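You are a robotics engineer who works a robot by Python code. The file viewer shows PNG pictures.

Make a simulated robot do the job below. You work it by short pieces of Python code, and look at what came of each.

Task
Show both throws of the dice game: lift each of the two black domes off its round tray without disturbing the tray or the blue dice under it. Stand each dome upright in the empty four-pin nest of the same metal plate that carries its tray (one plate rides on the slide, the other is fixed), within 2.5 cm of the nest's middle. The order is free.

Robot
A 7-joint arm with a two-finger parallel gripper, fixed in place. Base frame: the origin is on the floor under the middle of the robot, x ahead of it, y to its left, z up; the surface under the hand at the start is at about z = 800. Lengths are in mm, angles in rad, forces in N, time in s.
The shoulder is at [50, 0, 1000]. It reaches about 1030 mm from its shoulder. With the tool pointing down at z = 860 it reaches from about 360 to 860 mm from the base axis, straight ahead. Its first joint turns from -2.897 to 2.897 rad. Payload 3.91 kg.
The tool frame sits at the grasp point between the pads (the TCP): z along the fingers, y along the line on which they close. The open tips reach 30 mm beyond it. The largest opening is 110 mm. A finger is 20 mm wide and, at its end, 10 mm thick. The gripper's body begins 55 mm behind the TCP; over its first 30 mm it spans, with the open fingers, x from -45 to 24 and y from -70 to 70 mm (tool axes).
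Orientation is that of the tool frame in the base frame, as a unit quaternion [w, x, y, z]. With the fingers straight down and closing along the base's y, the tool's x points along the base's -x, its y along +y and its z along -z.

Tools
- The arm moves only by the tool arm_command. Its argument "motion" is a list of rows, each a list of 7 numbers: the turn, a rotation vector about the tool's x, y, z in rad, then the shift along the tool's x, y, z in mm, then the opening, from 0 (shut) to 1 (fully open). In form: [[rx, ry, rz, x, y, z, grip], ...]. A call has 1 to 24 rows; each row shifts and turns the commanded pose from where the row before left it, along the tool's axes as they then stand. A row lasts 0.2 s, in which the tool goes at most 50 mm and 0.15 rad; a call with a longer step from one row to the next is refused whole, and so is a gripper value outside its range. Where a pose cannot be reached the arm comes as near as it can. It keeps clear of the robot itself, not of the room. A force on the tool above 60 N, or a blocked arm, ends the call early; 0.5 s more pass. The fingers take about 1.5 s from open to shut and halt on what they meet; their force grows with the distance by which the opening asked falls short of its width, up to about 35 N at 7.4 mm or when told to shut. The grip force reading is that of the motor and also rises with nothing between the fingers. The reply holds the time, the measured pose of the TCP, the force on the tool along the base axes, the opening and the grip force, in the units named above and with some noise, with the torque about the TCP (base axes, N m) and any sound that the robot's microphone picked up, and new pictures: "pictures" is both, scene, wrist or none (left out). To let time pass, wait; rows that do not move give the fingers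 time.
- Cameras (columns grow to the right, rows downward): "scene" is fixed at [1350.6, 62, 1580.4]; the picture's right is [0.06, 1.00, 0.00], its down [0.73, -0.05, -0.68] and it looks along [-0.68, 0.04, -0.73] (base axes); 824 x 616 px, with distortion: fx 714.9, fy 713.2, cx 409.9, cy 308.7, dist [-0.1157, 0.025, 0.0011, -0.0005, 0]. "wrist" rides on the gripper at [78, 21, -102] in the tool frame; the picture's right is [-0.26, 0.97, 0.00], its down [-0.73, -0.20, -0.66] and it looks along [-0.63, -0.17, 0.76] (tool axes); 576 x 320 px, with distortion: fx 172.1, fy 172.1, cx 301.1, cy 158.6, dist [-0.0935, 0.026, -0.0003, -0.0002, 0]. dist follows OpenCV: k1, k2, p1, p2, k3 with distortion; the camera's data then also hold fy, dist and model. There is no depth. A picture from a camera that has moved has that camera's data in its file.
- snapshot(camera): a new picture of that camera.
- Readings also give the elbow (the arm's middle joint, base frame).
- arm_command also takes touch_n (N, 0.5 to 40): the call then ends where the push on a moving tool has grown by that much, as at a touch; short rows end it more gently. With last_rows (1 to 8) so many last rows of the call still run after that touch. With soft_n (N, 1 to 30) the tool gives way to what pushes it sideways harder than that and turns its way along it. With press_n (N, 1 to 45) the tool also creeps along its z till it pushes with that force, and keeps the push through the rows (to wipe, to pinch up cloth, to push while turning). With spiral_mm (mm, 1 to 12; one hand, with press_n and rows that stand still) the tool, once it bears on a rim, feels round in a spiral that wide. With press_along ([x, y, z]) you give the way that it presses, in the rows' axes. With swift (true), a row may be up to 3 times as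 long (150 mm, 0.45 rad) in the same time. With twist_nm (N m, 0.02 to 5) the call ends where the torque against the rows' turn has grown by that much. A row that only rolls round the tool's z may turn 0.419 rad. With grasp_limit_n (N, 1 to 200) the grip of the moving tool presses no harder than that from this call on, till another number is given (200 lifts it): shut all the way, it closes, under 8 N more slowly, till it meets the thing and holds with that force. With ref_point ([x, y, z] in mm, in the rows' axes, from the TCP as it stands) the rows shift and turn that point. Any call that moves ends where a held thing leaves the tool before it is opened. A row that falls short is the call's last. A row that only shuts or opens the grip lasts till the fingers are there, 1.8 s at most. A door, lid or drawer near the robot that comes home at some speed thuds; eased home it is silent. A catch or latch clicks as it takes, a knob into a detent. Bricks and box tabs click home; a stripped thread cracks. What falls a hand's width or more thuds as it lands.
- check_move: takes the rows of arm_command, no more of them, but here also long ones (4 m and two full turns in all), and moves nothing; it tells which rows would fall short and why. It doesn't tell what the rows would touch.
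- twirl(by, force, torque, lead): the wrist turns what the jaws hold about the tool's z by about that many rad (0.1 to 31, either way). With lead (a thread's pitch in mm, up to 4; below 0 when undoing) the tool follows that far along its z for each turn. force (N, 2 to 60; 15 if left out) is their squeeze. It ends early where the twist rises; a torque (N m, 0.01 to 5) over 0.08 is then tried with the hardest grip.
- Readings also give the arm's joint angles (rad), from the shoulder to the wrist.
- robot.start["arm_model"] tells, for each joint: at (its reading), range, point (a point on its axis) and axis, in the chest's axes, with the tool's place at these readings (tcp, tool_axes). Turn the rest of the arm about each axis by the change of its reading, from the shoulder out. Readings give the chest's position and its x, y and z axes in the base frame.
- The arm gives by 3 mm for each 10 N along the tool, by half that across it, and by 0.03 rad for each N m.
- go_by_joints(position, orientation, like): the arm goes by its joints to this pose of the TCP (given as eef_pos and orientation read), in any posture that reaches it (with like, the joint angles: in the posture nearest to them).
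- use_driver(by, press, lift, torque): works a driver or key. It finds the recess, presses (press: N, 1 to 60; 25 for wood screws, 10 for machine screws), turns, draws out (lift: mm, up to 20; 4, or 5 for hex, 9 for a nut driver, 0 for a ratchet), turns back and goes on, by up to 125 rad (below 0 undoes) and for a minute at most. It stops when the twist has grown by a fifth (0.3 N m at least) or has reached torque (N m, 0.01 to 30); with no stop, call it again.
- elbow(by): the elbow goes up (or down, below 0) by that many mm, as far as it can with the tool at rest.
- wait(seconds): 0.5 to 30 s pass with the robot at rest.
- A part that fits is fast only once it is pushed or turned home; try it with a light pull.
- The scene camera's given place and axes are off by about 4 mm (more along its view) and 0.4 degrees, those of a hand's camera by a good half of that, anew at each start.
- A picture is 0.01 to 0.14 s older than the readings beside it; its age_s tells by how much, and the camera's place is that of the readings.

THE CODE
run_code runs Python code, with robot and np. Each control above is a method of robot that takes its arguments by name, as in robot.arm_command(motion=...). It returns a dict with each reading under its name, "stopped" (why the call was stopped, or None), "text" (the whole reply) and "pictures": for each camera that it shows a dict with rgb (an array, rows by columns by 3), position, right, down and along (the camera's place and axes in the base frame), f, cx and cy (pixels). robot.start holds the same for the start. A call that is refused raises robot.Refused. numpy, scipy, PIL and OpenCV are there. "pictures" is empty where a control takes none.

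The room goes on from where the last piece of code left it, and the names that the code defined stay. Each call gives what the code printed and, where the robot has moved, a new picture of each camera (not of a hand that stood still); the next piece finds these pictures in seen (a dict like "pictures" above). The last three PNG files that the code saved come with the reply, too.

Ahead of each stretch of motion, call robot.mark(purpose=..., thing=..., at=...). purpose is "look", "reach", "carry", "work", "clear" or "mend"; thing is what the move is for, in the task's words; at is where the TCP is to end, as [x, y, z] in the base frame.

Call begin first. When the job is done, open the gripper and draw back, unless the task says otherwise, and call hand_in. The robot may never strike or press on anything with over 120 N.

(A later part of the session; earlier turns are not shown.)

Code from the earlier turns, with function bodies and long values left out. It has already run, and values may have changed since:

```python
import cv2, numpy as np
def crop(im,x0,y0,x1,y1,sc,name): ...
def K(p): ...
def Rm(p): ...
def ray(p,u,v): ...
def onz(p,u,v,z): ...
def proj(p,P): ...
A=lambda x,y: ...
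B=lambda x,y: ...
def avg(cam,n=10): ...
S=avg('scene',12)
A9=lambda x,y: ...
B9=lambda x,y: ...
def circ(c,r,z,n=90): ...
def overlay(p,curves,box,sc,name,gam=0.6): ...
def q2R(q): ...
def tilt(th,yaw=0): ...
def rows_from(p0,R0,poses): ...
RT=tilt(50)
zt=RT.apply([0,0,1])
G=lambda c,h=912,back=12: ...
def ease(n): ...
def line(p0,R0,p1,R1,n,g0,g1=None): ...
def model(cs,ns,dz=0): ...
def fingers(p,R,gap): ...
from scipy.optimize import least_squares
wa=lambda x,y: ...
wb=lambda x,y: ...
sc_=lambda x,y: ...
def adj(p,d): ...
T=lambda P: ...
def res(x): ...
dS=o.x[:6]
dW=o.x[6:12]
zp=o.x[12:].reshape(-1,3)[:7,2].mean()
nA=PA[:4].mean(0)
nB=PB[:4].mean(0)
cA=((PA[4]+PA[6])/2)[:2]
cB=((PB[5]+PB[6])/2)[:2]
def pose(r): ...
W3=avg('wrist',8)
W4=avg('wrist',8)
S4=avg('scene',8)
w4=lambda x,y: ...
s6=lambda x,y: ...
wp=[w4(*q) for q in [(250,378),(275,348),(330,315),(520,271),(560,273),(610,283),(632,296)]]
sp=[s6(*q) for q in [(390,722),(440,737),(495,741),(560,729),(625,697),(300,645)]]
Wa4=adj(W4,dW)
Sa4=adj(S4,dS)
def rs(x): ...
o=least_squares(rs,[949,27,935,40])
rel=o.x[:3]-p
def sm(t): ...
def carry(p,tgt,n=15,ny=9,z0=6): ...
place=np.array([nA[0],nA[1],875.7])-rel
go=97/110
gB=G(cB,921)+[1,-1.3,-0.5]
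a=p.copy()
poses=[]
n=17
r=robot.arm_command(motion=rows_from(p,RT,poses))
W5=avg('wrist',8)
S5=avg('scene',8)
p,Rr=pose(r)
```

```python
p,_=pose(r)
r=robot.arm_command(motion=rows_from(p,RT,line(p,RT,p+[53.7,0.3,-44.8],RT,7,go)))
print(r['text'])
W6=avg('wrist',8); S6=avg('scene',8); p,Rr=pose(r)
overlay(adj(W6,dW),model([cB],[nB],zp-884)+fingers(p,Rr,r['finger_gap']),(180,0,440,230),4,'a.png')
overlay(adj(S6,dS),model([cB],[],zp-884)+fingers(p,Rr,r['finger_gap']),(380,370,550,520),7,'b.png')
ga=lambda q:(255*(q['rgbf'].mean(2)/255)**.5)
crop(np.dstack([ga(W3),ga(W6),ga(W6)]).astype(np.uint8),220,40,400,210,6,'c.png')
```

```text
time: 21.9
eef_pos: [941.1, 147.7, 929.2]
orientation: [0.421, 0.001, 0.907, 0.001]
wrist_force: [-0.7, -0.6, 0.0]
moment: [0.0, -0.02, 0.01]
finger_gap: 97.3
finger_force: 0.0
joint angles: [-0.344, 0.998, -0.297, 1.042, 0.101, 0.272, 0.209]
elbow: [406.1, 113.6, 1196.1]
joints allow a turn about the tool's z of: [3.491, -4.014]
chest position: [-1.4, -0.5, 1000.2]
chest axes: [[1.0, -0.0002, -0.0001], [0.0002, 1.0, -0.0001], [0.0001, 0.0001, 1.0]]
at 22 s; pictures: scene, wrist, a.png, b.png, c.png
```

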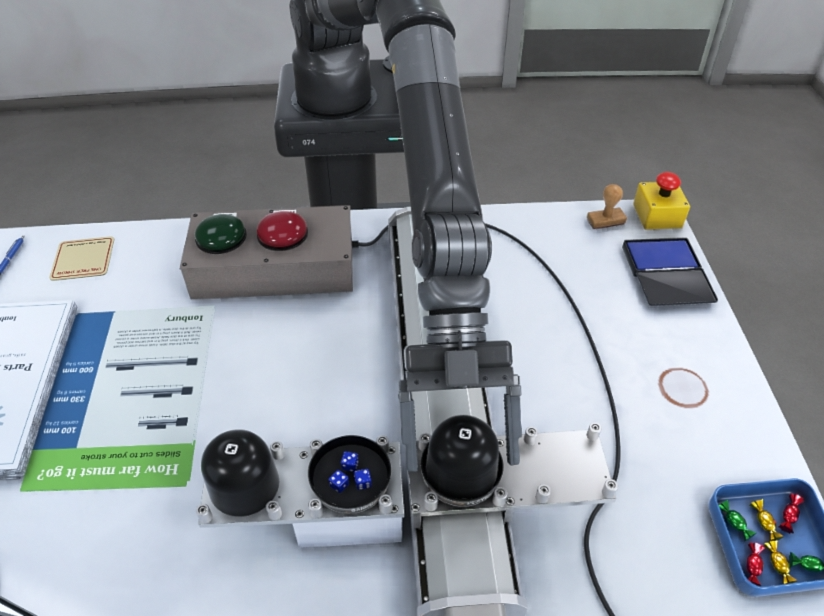

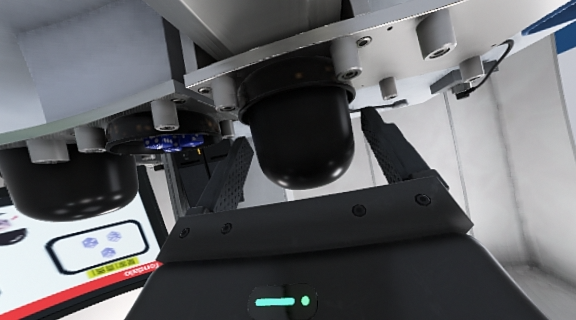

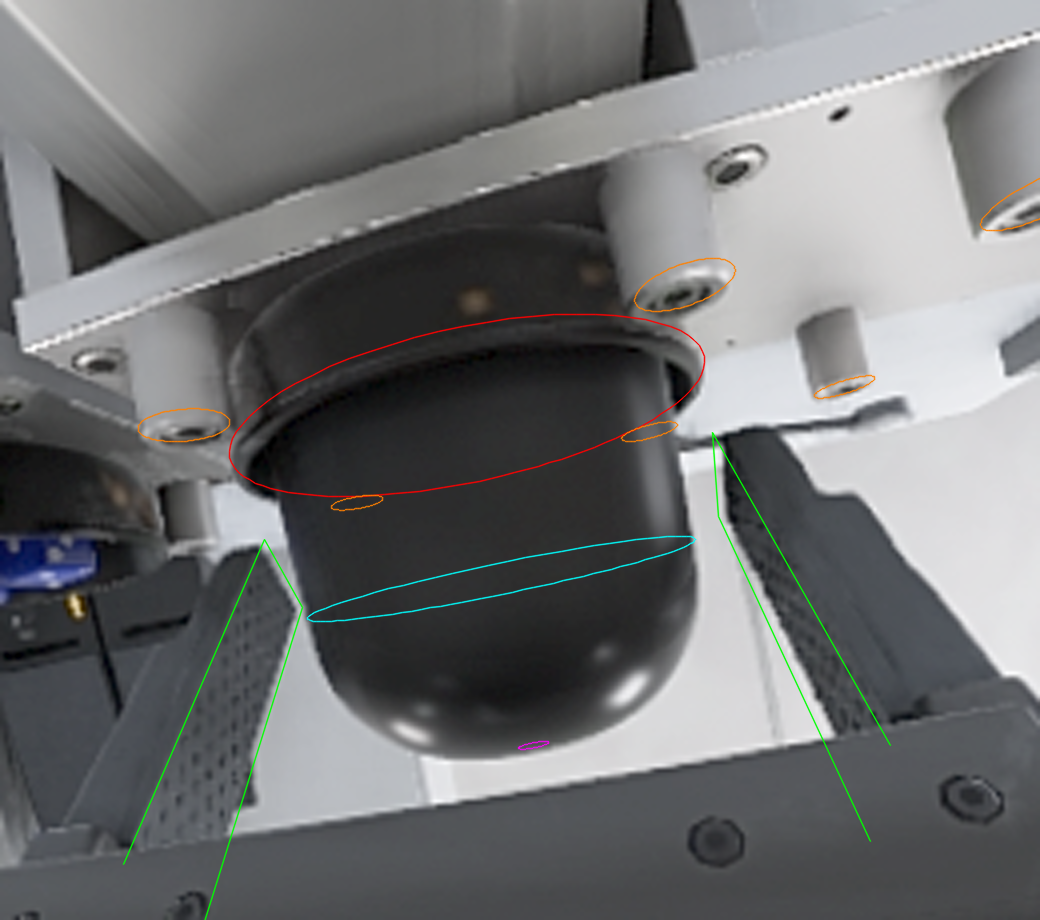

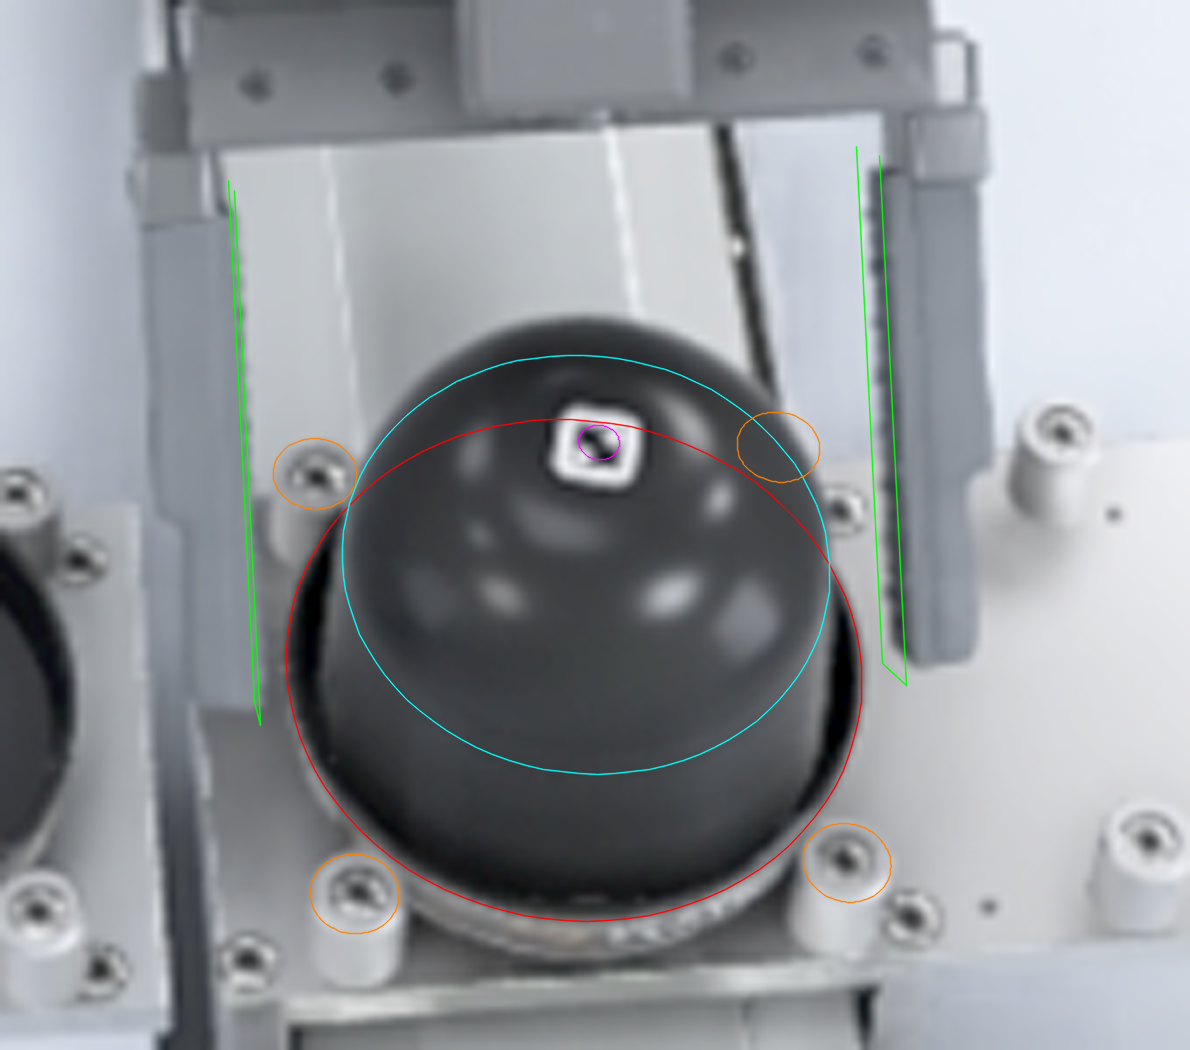

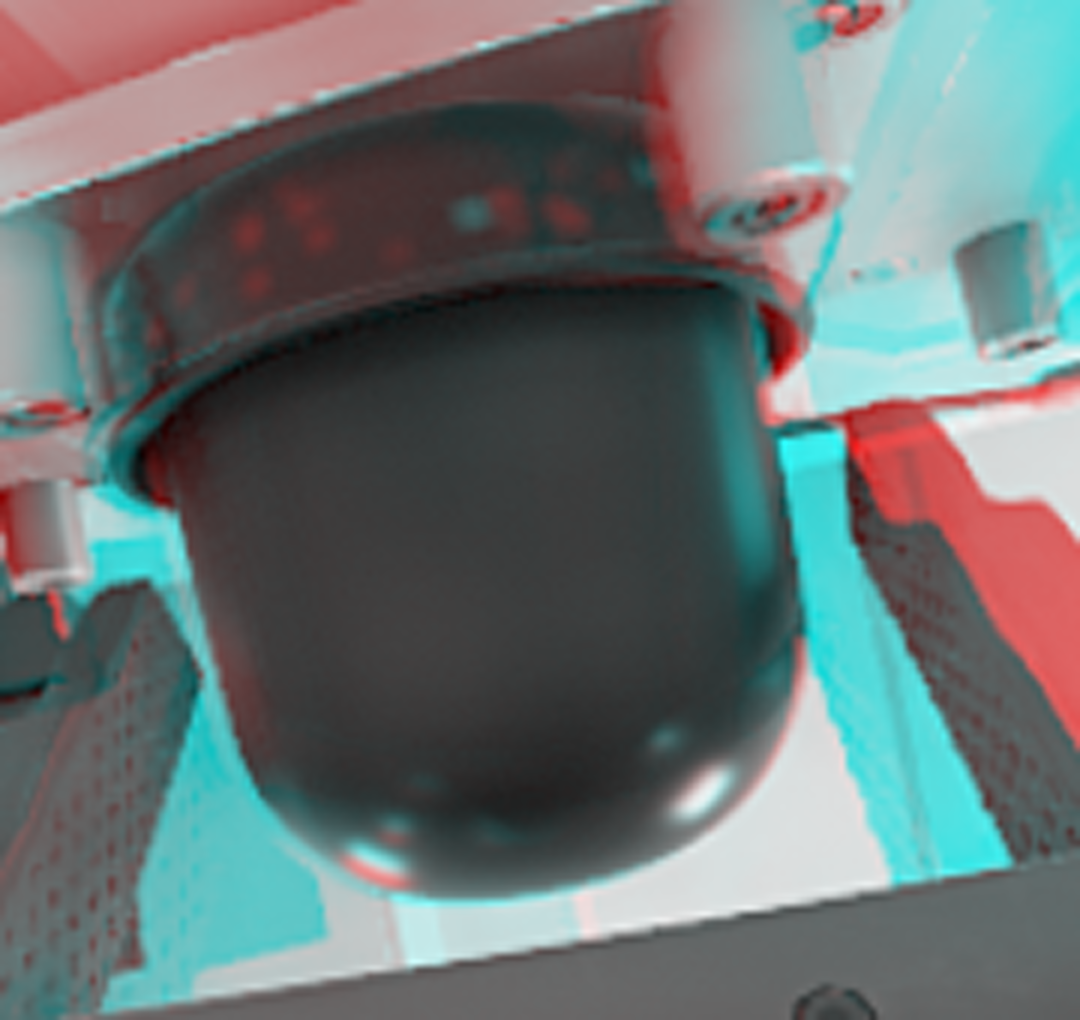

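```python
r=robot.arm_command(motion=[[0,0,0,0,0,0,0]],grasp_limit_n=16,pictures='none')
print(r['text'])
assert 70<r['finger_gap']<78 and np.linalg.norm(r['wrist_force'])<4
pgB,_=pose(r); top=pgB+[0,0.8,55]
robot.mark(purpose='carry',thing="black dome on the slide's plate",at=(np.array([nB[0],nB[1],876.5])-rel).tolist())
r=robot.arm_command(motion=rows_from(pgB,RT,line(pgB,RT,top,RT,12,0)))
print(top,r['text'])
W7=avg('wrist',8); S7=avg('scene',8); p,Rr=pose(r)
overlay(adj(W7,dW),model([cB],[],zp-884)[:1]+[(circ(p+rel,39,(p+rel)[2]),(0,255,0))],(180,0,440,230),4,'a.png')
overlay(adj(S7,dS),model([cB],[],zp-884)[:1]+[(circ(p+rel,39,(p+rel)[2]),(0,255,0))],(380,350,550,520),6,'b.png')
```

```text
time: 23.8
eef_pos: [939.5, 149.6, 928.1]
orientation: [0.42, 0.001, 0.908, 0.0]
wrist_force: [-0.1, 0.2, -0.4]
mean force: [-0.04, 0.04, -0.07]
moment: [0.01, 0.02, -0.03]
finger_gap: 74.5
finger_force: 13.6
joint angles: [-0.344, 1.0, -0.297, 1.042, 0.101, 0.272, 0.209]
elbow: [406.1, 113.6, 1196.1]
joints allow a turn about the tool's z of: [3.491, -4.014]
chest position: [-1.4, -0.4, 1000.2]
chest axes: [[1.0, -0.0002, -0.0001], [0.0002, 1.0, -0.0001], [0.0001, 0.0001, 1.0]]
[939.5 150.4 983.1] time: 26.5
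eef_pos: [940.6, 148.1, 982.2]
orientation: [0.42, 0.001, 0.908, 0.0]
wrist_force: [0.6, 0.0, -1.5]
moment: [0.03, -0.03, -0.02]
finger_gap: 74.5
finger_force: 14.2
joint angles: [-0.339, 0.946, -0.297, 1.0, 0.094, 0.365, 0.201]
elbow: [394.4, 109.4, 1216.9]
joints allow a turn about the tool's z of: [3.316, -3.84]
chest position: [-1.4, -0.5, 1000.2]
chest axes: [[1.0, -0.0002, -0.0001], [0.0002, 1.0, 0.0], [0.0001, 0.0, 1.0]]
at 27 s; pictures: scene, wrist, a.png, b.png
```

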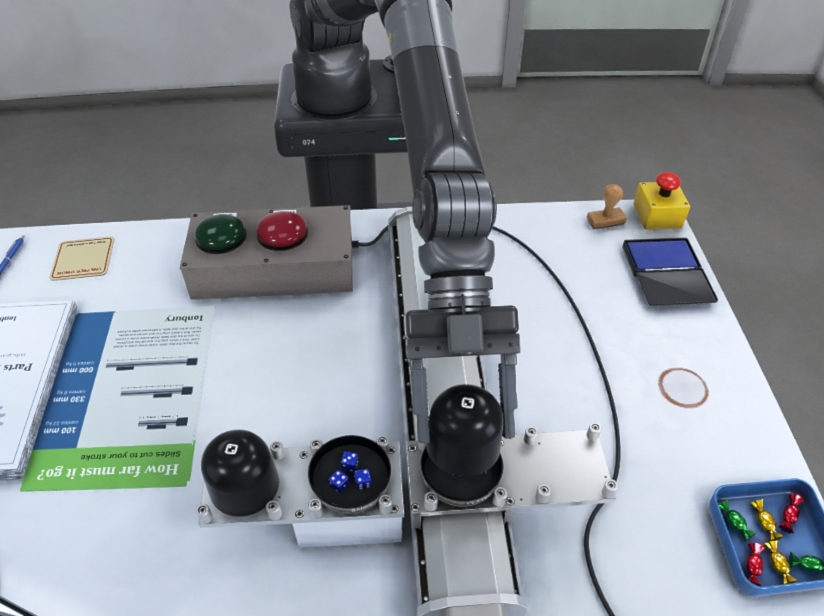

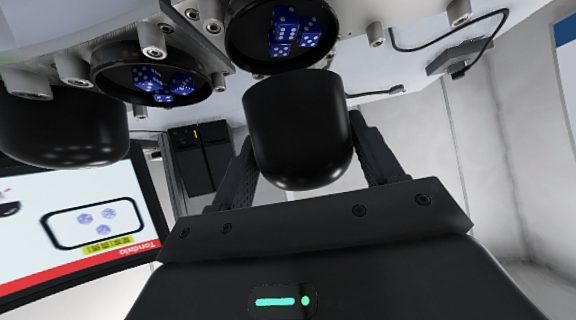

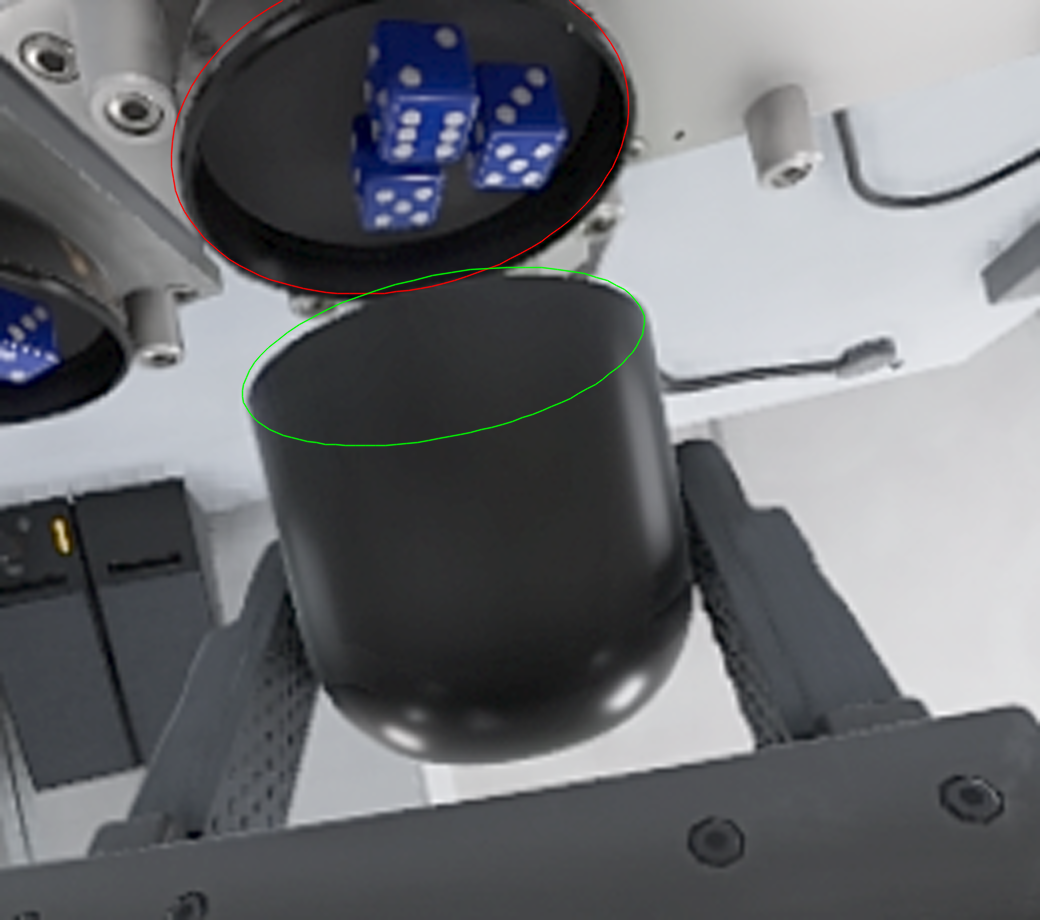

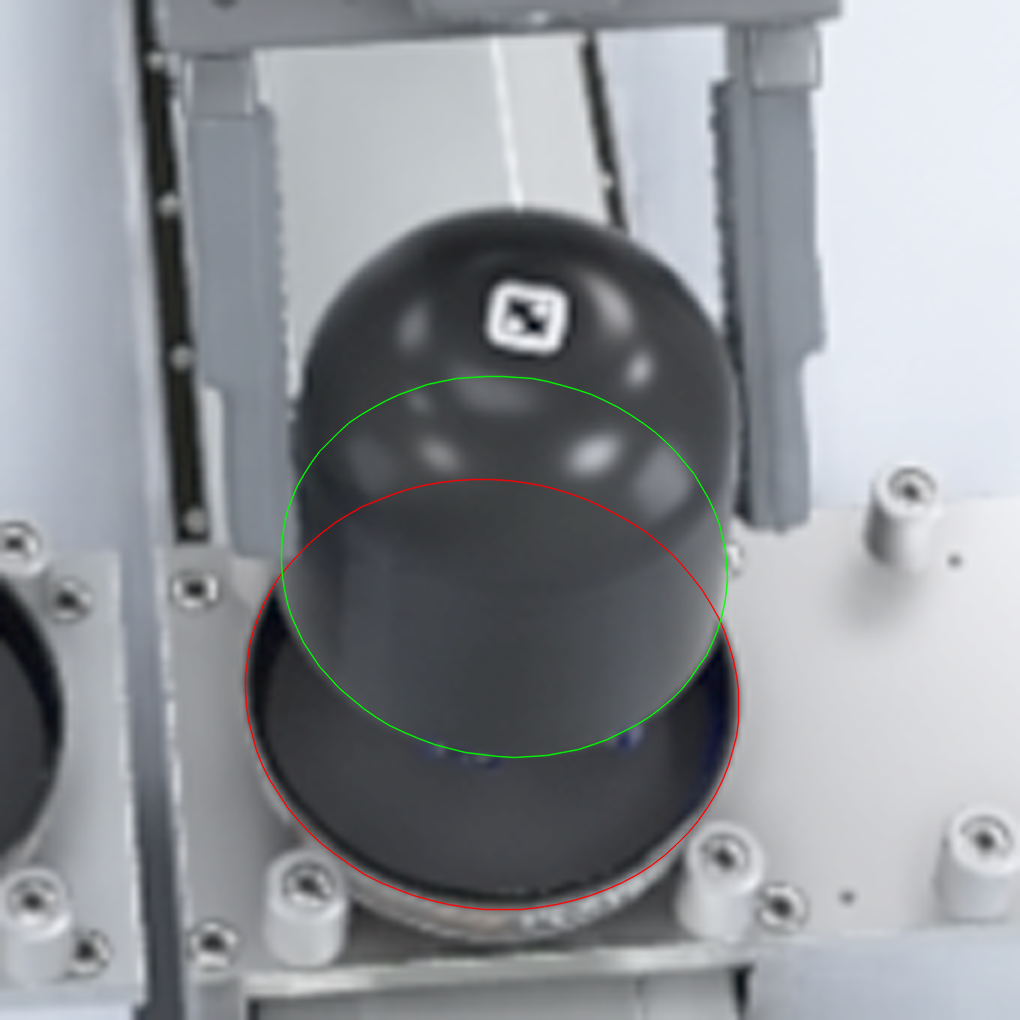

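```python
place=np.array([nB[0],nB[1],875.7])-rel
r=robot.arm_command(motion=rows_from(p,RT,carry(p,place+[0,0,4.5])),pictures='none')
print(place,r['text'])
p,_=pose(r)
if r['stopped'] is None and np.linalg.norm(r['wrist_force'])<4 and np.linalg.norm(p[:2]-place[:2])<4:
    r=robot.arm_command(motion=rows_from(p,RT,[(p-[0,0,1.0*i],RT,0) for i in range(1,11)]),touch_n=2.5)
    print(r['stopped'],r['text'])
```

```text
[940.63 269.97 921.96] time: 29.8
eef_pos: [939.3, 271.6, 928.2]
orientation: [0.42, 0.001, 0.908, 0.0]
wrist_force: [-0.7, -0.8, 0.3]
moment: [-0.04, -0.02, 0.0]
finger_gap: 74.5
finger_force: 13.9
joint angles: [-0.522, 1.129, -0.443, 0.815, 0.066, 0.429, 0.445]
elbow: [401.8, 181.9, 1149.2]
joints allow a turn about the tool's z of: [2.967, -4.014]
chest position: [-1.4, -0.4, 1000.2]
chest axes: [[1.0, -0.0002, -0.0001], [0.0002, 1.0, -0.0001], [0.0001, 0.0001, 1.0]]
stopped in row 10: the force on the tool changed by as much as was asked; the commanded pose now lies on the row's line, as far along as the tool got time: 32.2
eef_pos: [938.8, 270.6, 922.7]
orientation: [0.421, 0.001, 0.907, 0.0]
wrist_force: [-0.4, 0.0, 0.9]
moment: [0.01, -0.03, 0.02]
finger_gap: 74.5
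finger_force: 13.9
joint angles: [-0.524, 1.134, -0.445, 0.822, 0.066, 0.417, 0.45]
elbow: [401.8, 183.2, 1147.1]
joints allow a turn about the tool's z of: [2.967, -4.014]
chest position: [-1.4, -0.4, 1000.2]
chest axes: [[1.0, -0.0002, -0.0001], [0.0002, 1.0, -0.0001], [0.0001, 0.0001, 1.0]]
stopped in row 10: the force on the tool changed by as much as was asked; the commanded pose now lies on the row's line, as far along as the tool got
at 32 s; pictures: scene, wrist
```

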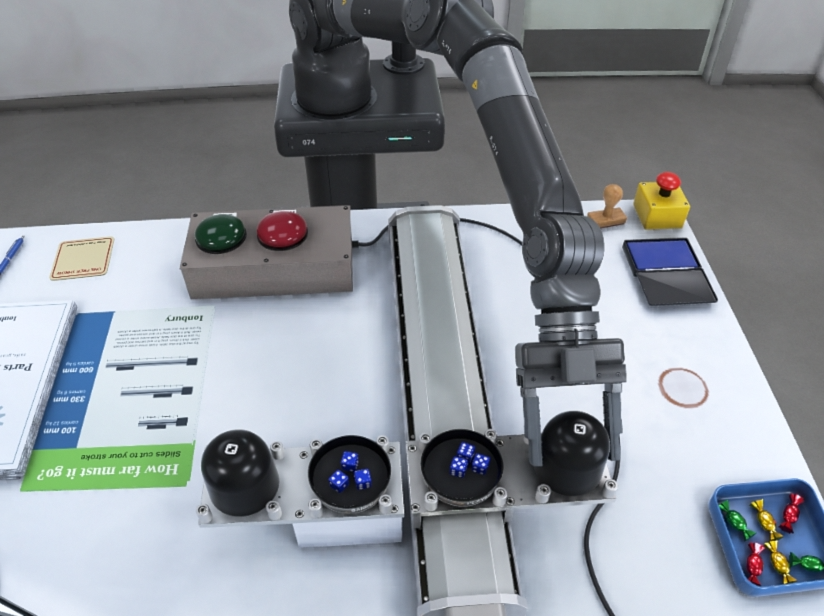

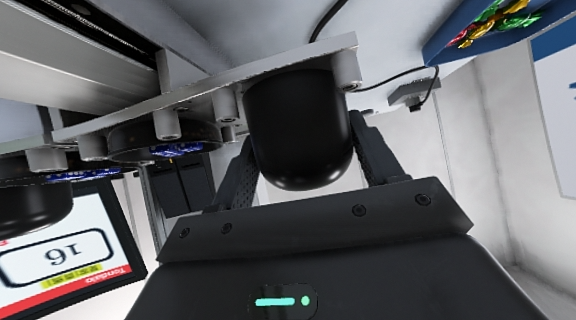

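```python
p,_=pose(r); end=p-190*zt
robot.mark(purpose='clear',thing="black dome on the slide's plate",at=end.tolist())
r=robot.arm_command(motion=[[0,0,0,0,0,0,go]],pictures='none'); print(r['finger_gap'],r['wrist_force'])
assert r['finger_gap']>90
poses=[(q,R_,go if i<4 else 1.0) for i,(q,R_,_) in enumerate(line(p,RT,end,RT,10,go))]
r=robot.arm_command(motion=rows_from(p,RT,poses)); print(r['text'])
S8=avg('scene',10); Sa8=adj(S8,dS)
cur=model([cA,cB],[],zp-884); cur=[cur[0],cur[3]]
for n_ in (nA,nB): cur+=[(circ(n_,39,875.7),(0,255,0)),(circ(n_,3,948),(255,0,255))]
overlay(Sa8,cur,(185,400,415,535),5,'a.png'); overlay(Sa8,cur,(400,395,630,530),5,'b.png')
crop(np.dstack([ga(S),ga(S8),ga(S8)]).astype(np.uint8),290,405,520,530,5,'c.png')
for n_ in (nA,nB):
    u,v=proj(Sa8,[n_[0],n_[1],948])[0].round().astype(int); w=S8['rgbf'][v-9:v+10,u-9:u+10].mean(2)>170
    yy,xx=np.nonzero(w); print(onz(Sa8,u-9+xx.mean(),v-9+yy.mean(),948)[:2]-n_[:2])
```

```text
96.4 [0.3, 0.5, -0.1]
time: 35.6
eef_pos: [794.2, 272.0, 1045.2]
orientation: [0.422, 0.001, 0.907, 0.001]
wrist_force: [0.3, 0.1, 0.0]
moment: [0.0, -0.01, 0.01]
finger_gap: 109.6
finger_force: 0.0
joint angles: [-0.815, 0.679, -0.597, 1.431, -0.009, 0.311, 0.494]
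elbow: [264.3, 195.4, 1308.9]
joints allow a turn about the tool's z of: [3.316, -4.189]
chest position: [-1.4, -0.4, 1000.2]
chest axes: [[1.0, -0.0002, 0.0], [0.0002, 1.0, 0.0], [0.0, 0.0, 1.0]]
[-0.87  0.11]
[-1.03  0.78]
at 36 s; pictures: scene, wrist, a.png, b.png, c.png
```

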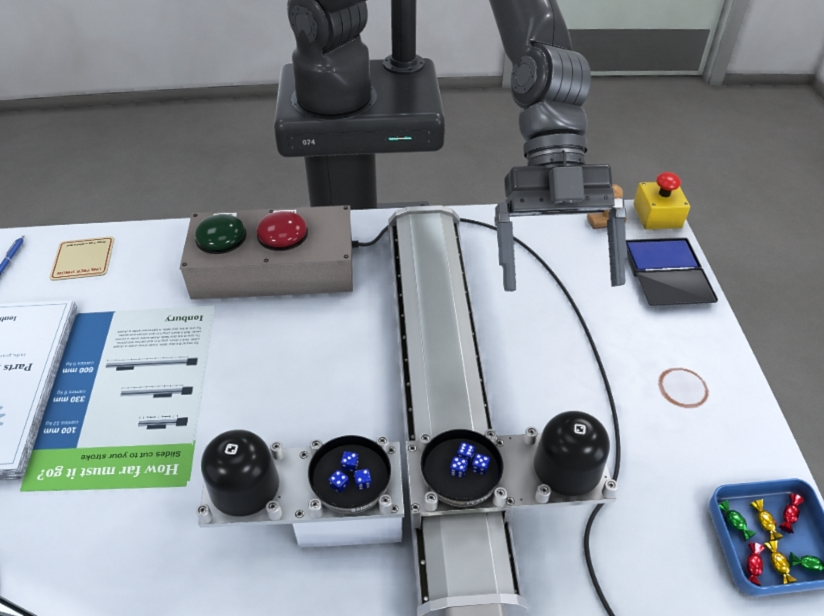

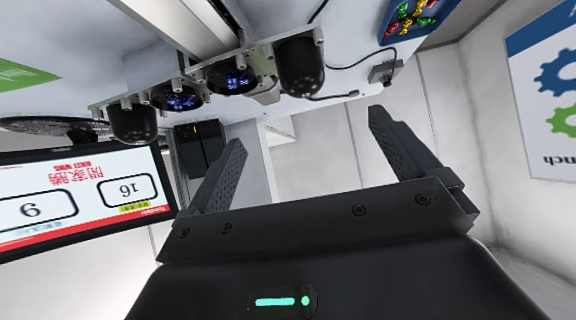

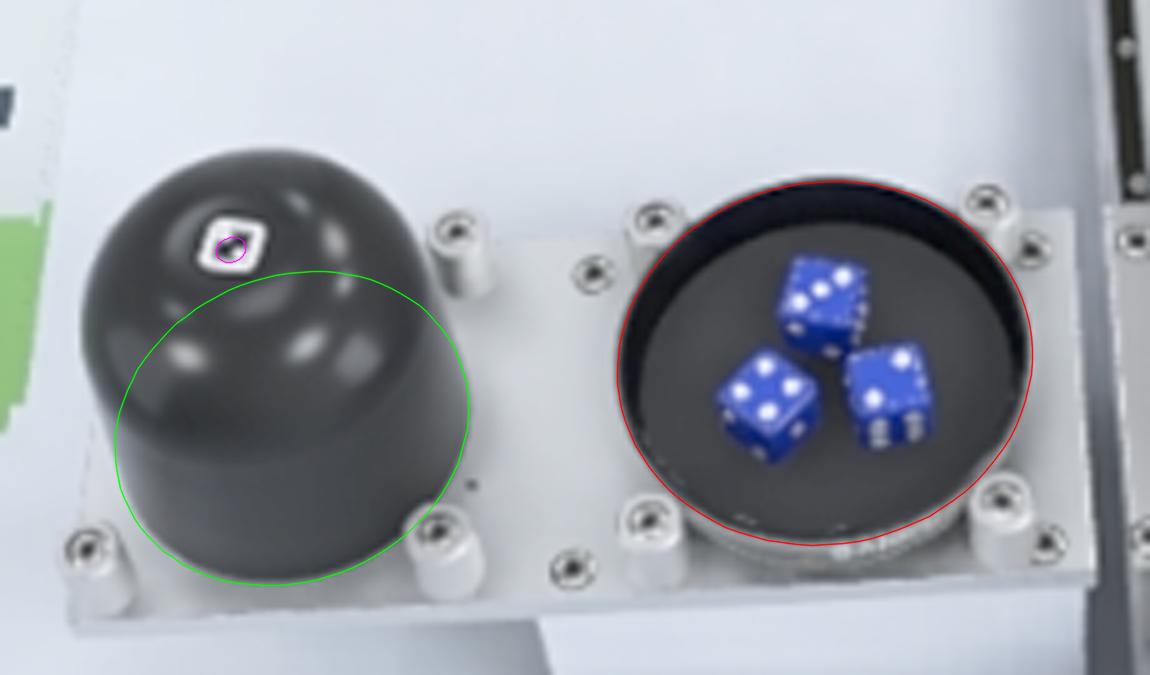

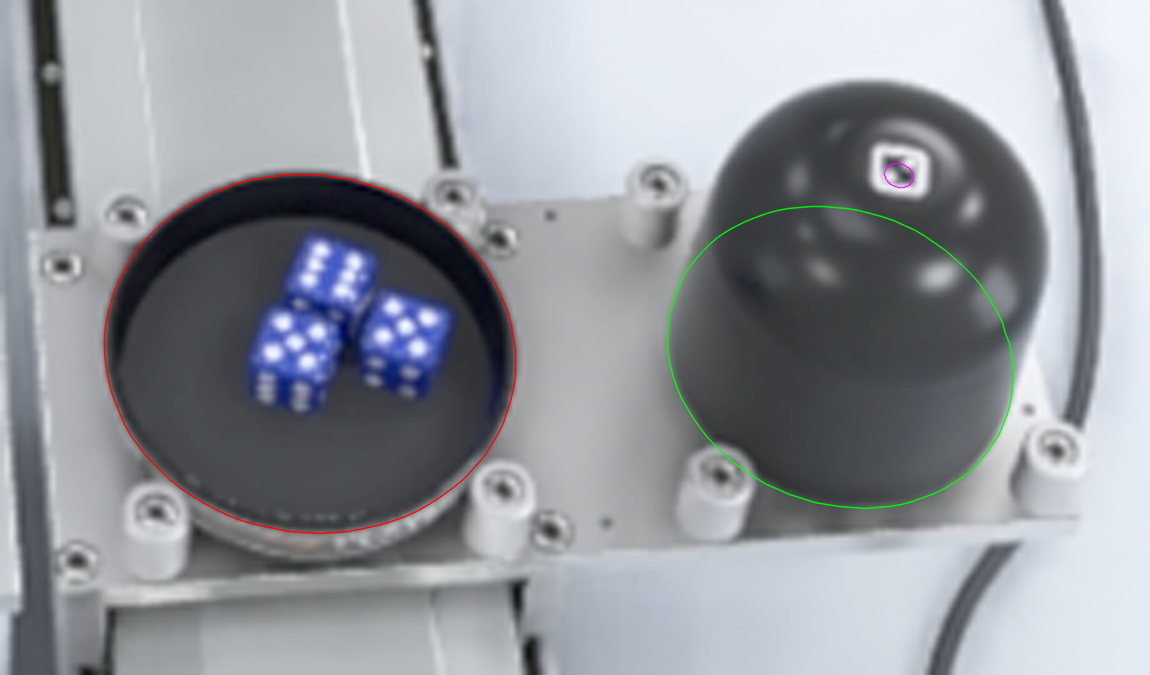

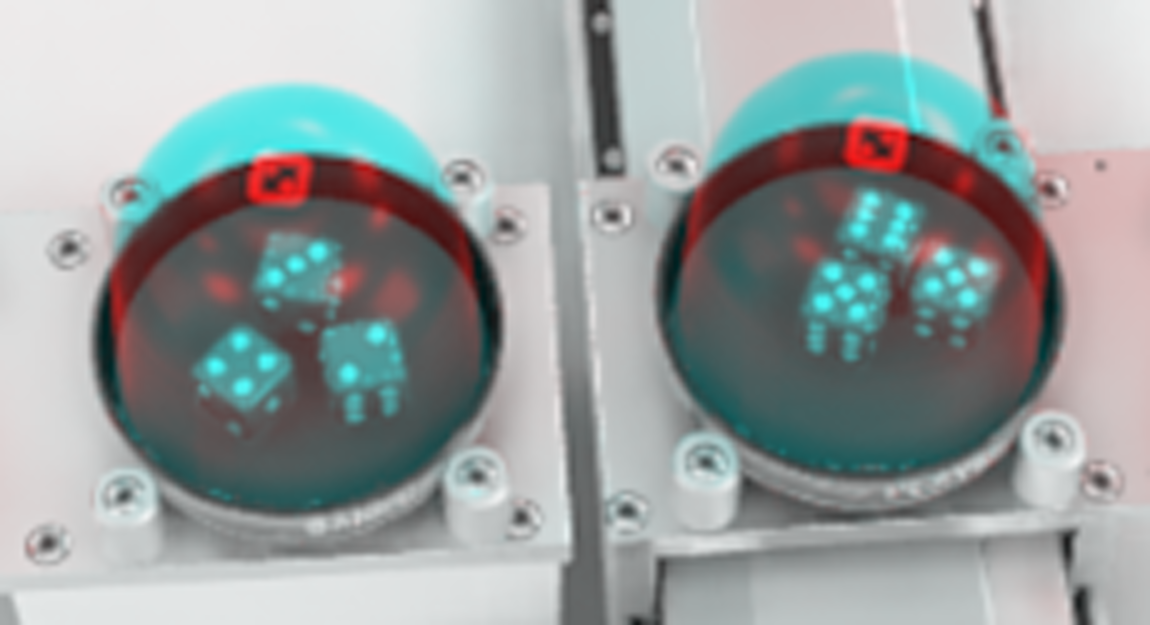

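Request:
hand_in()

```text
Handed in.
```

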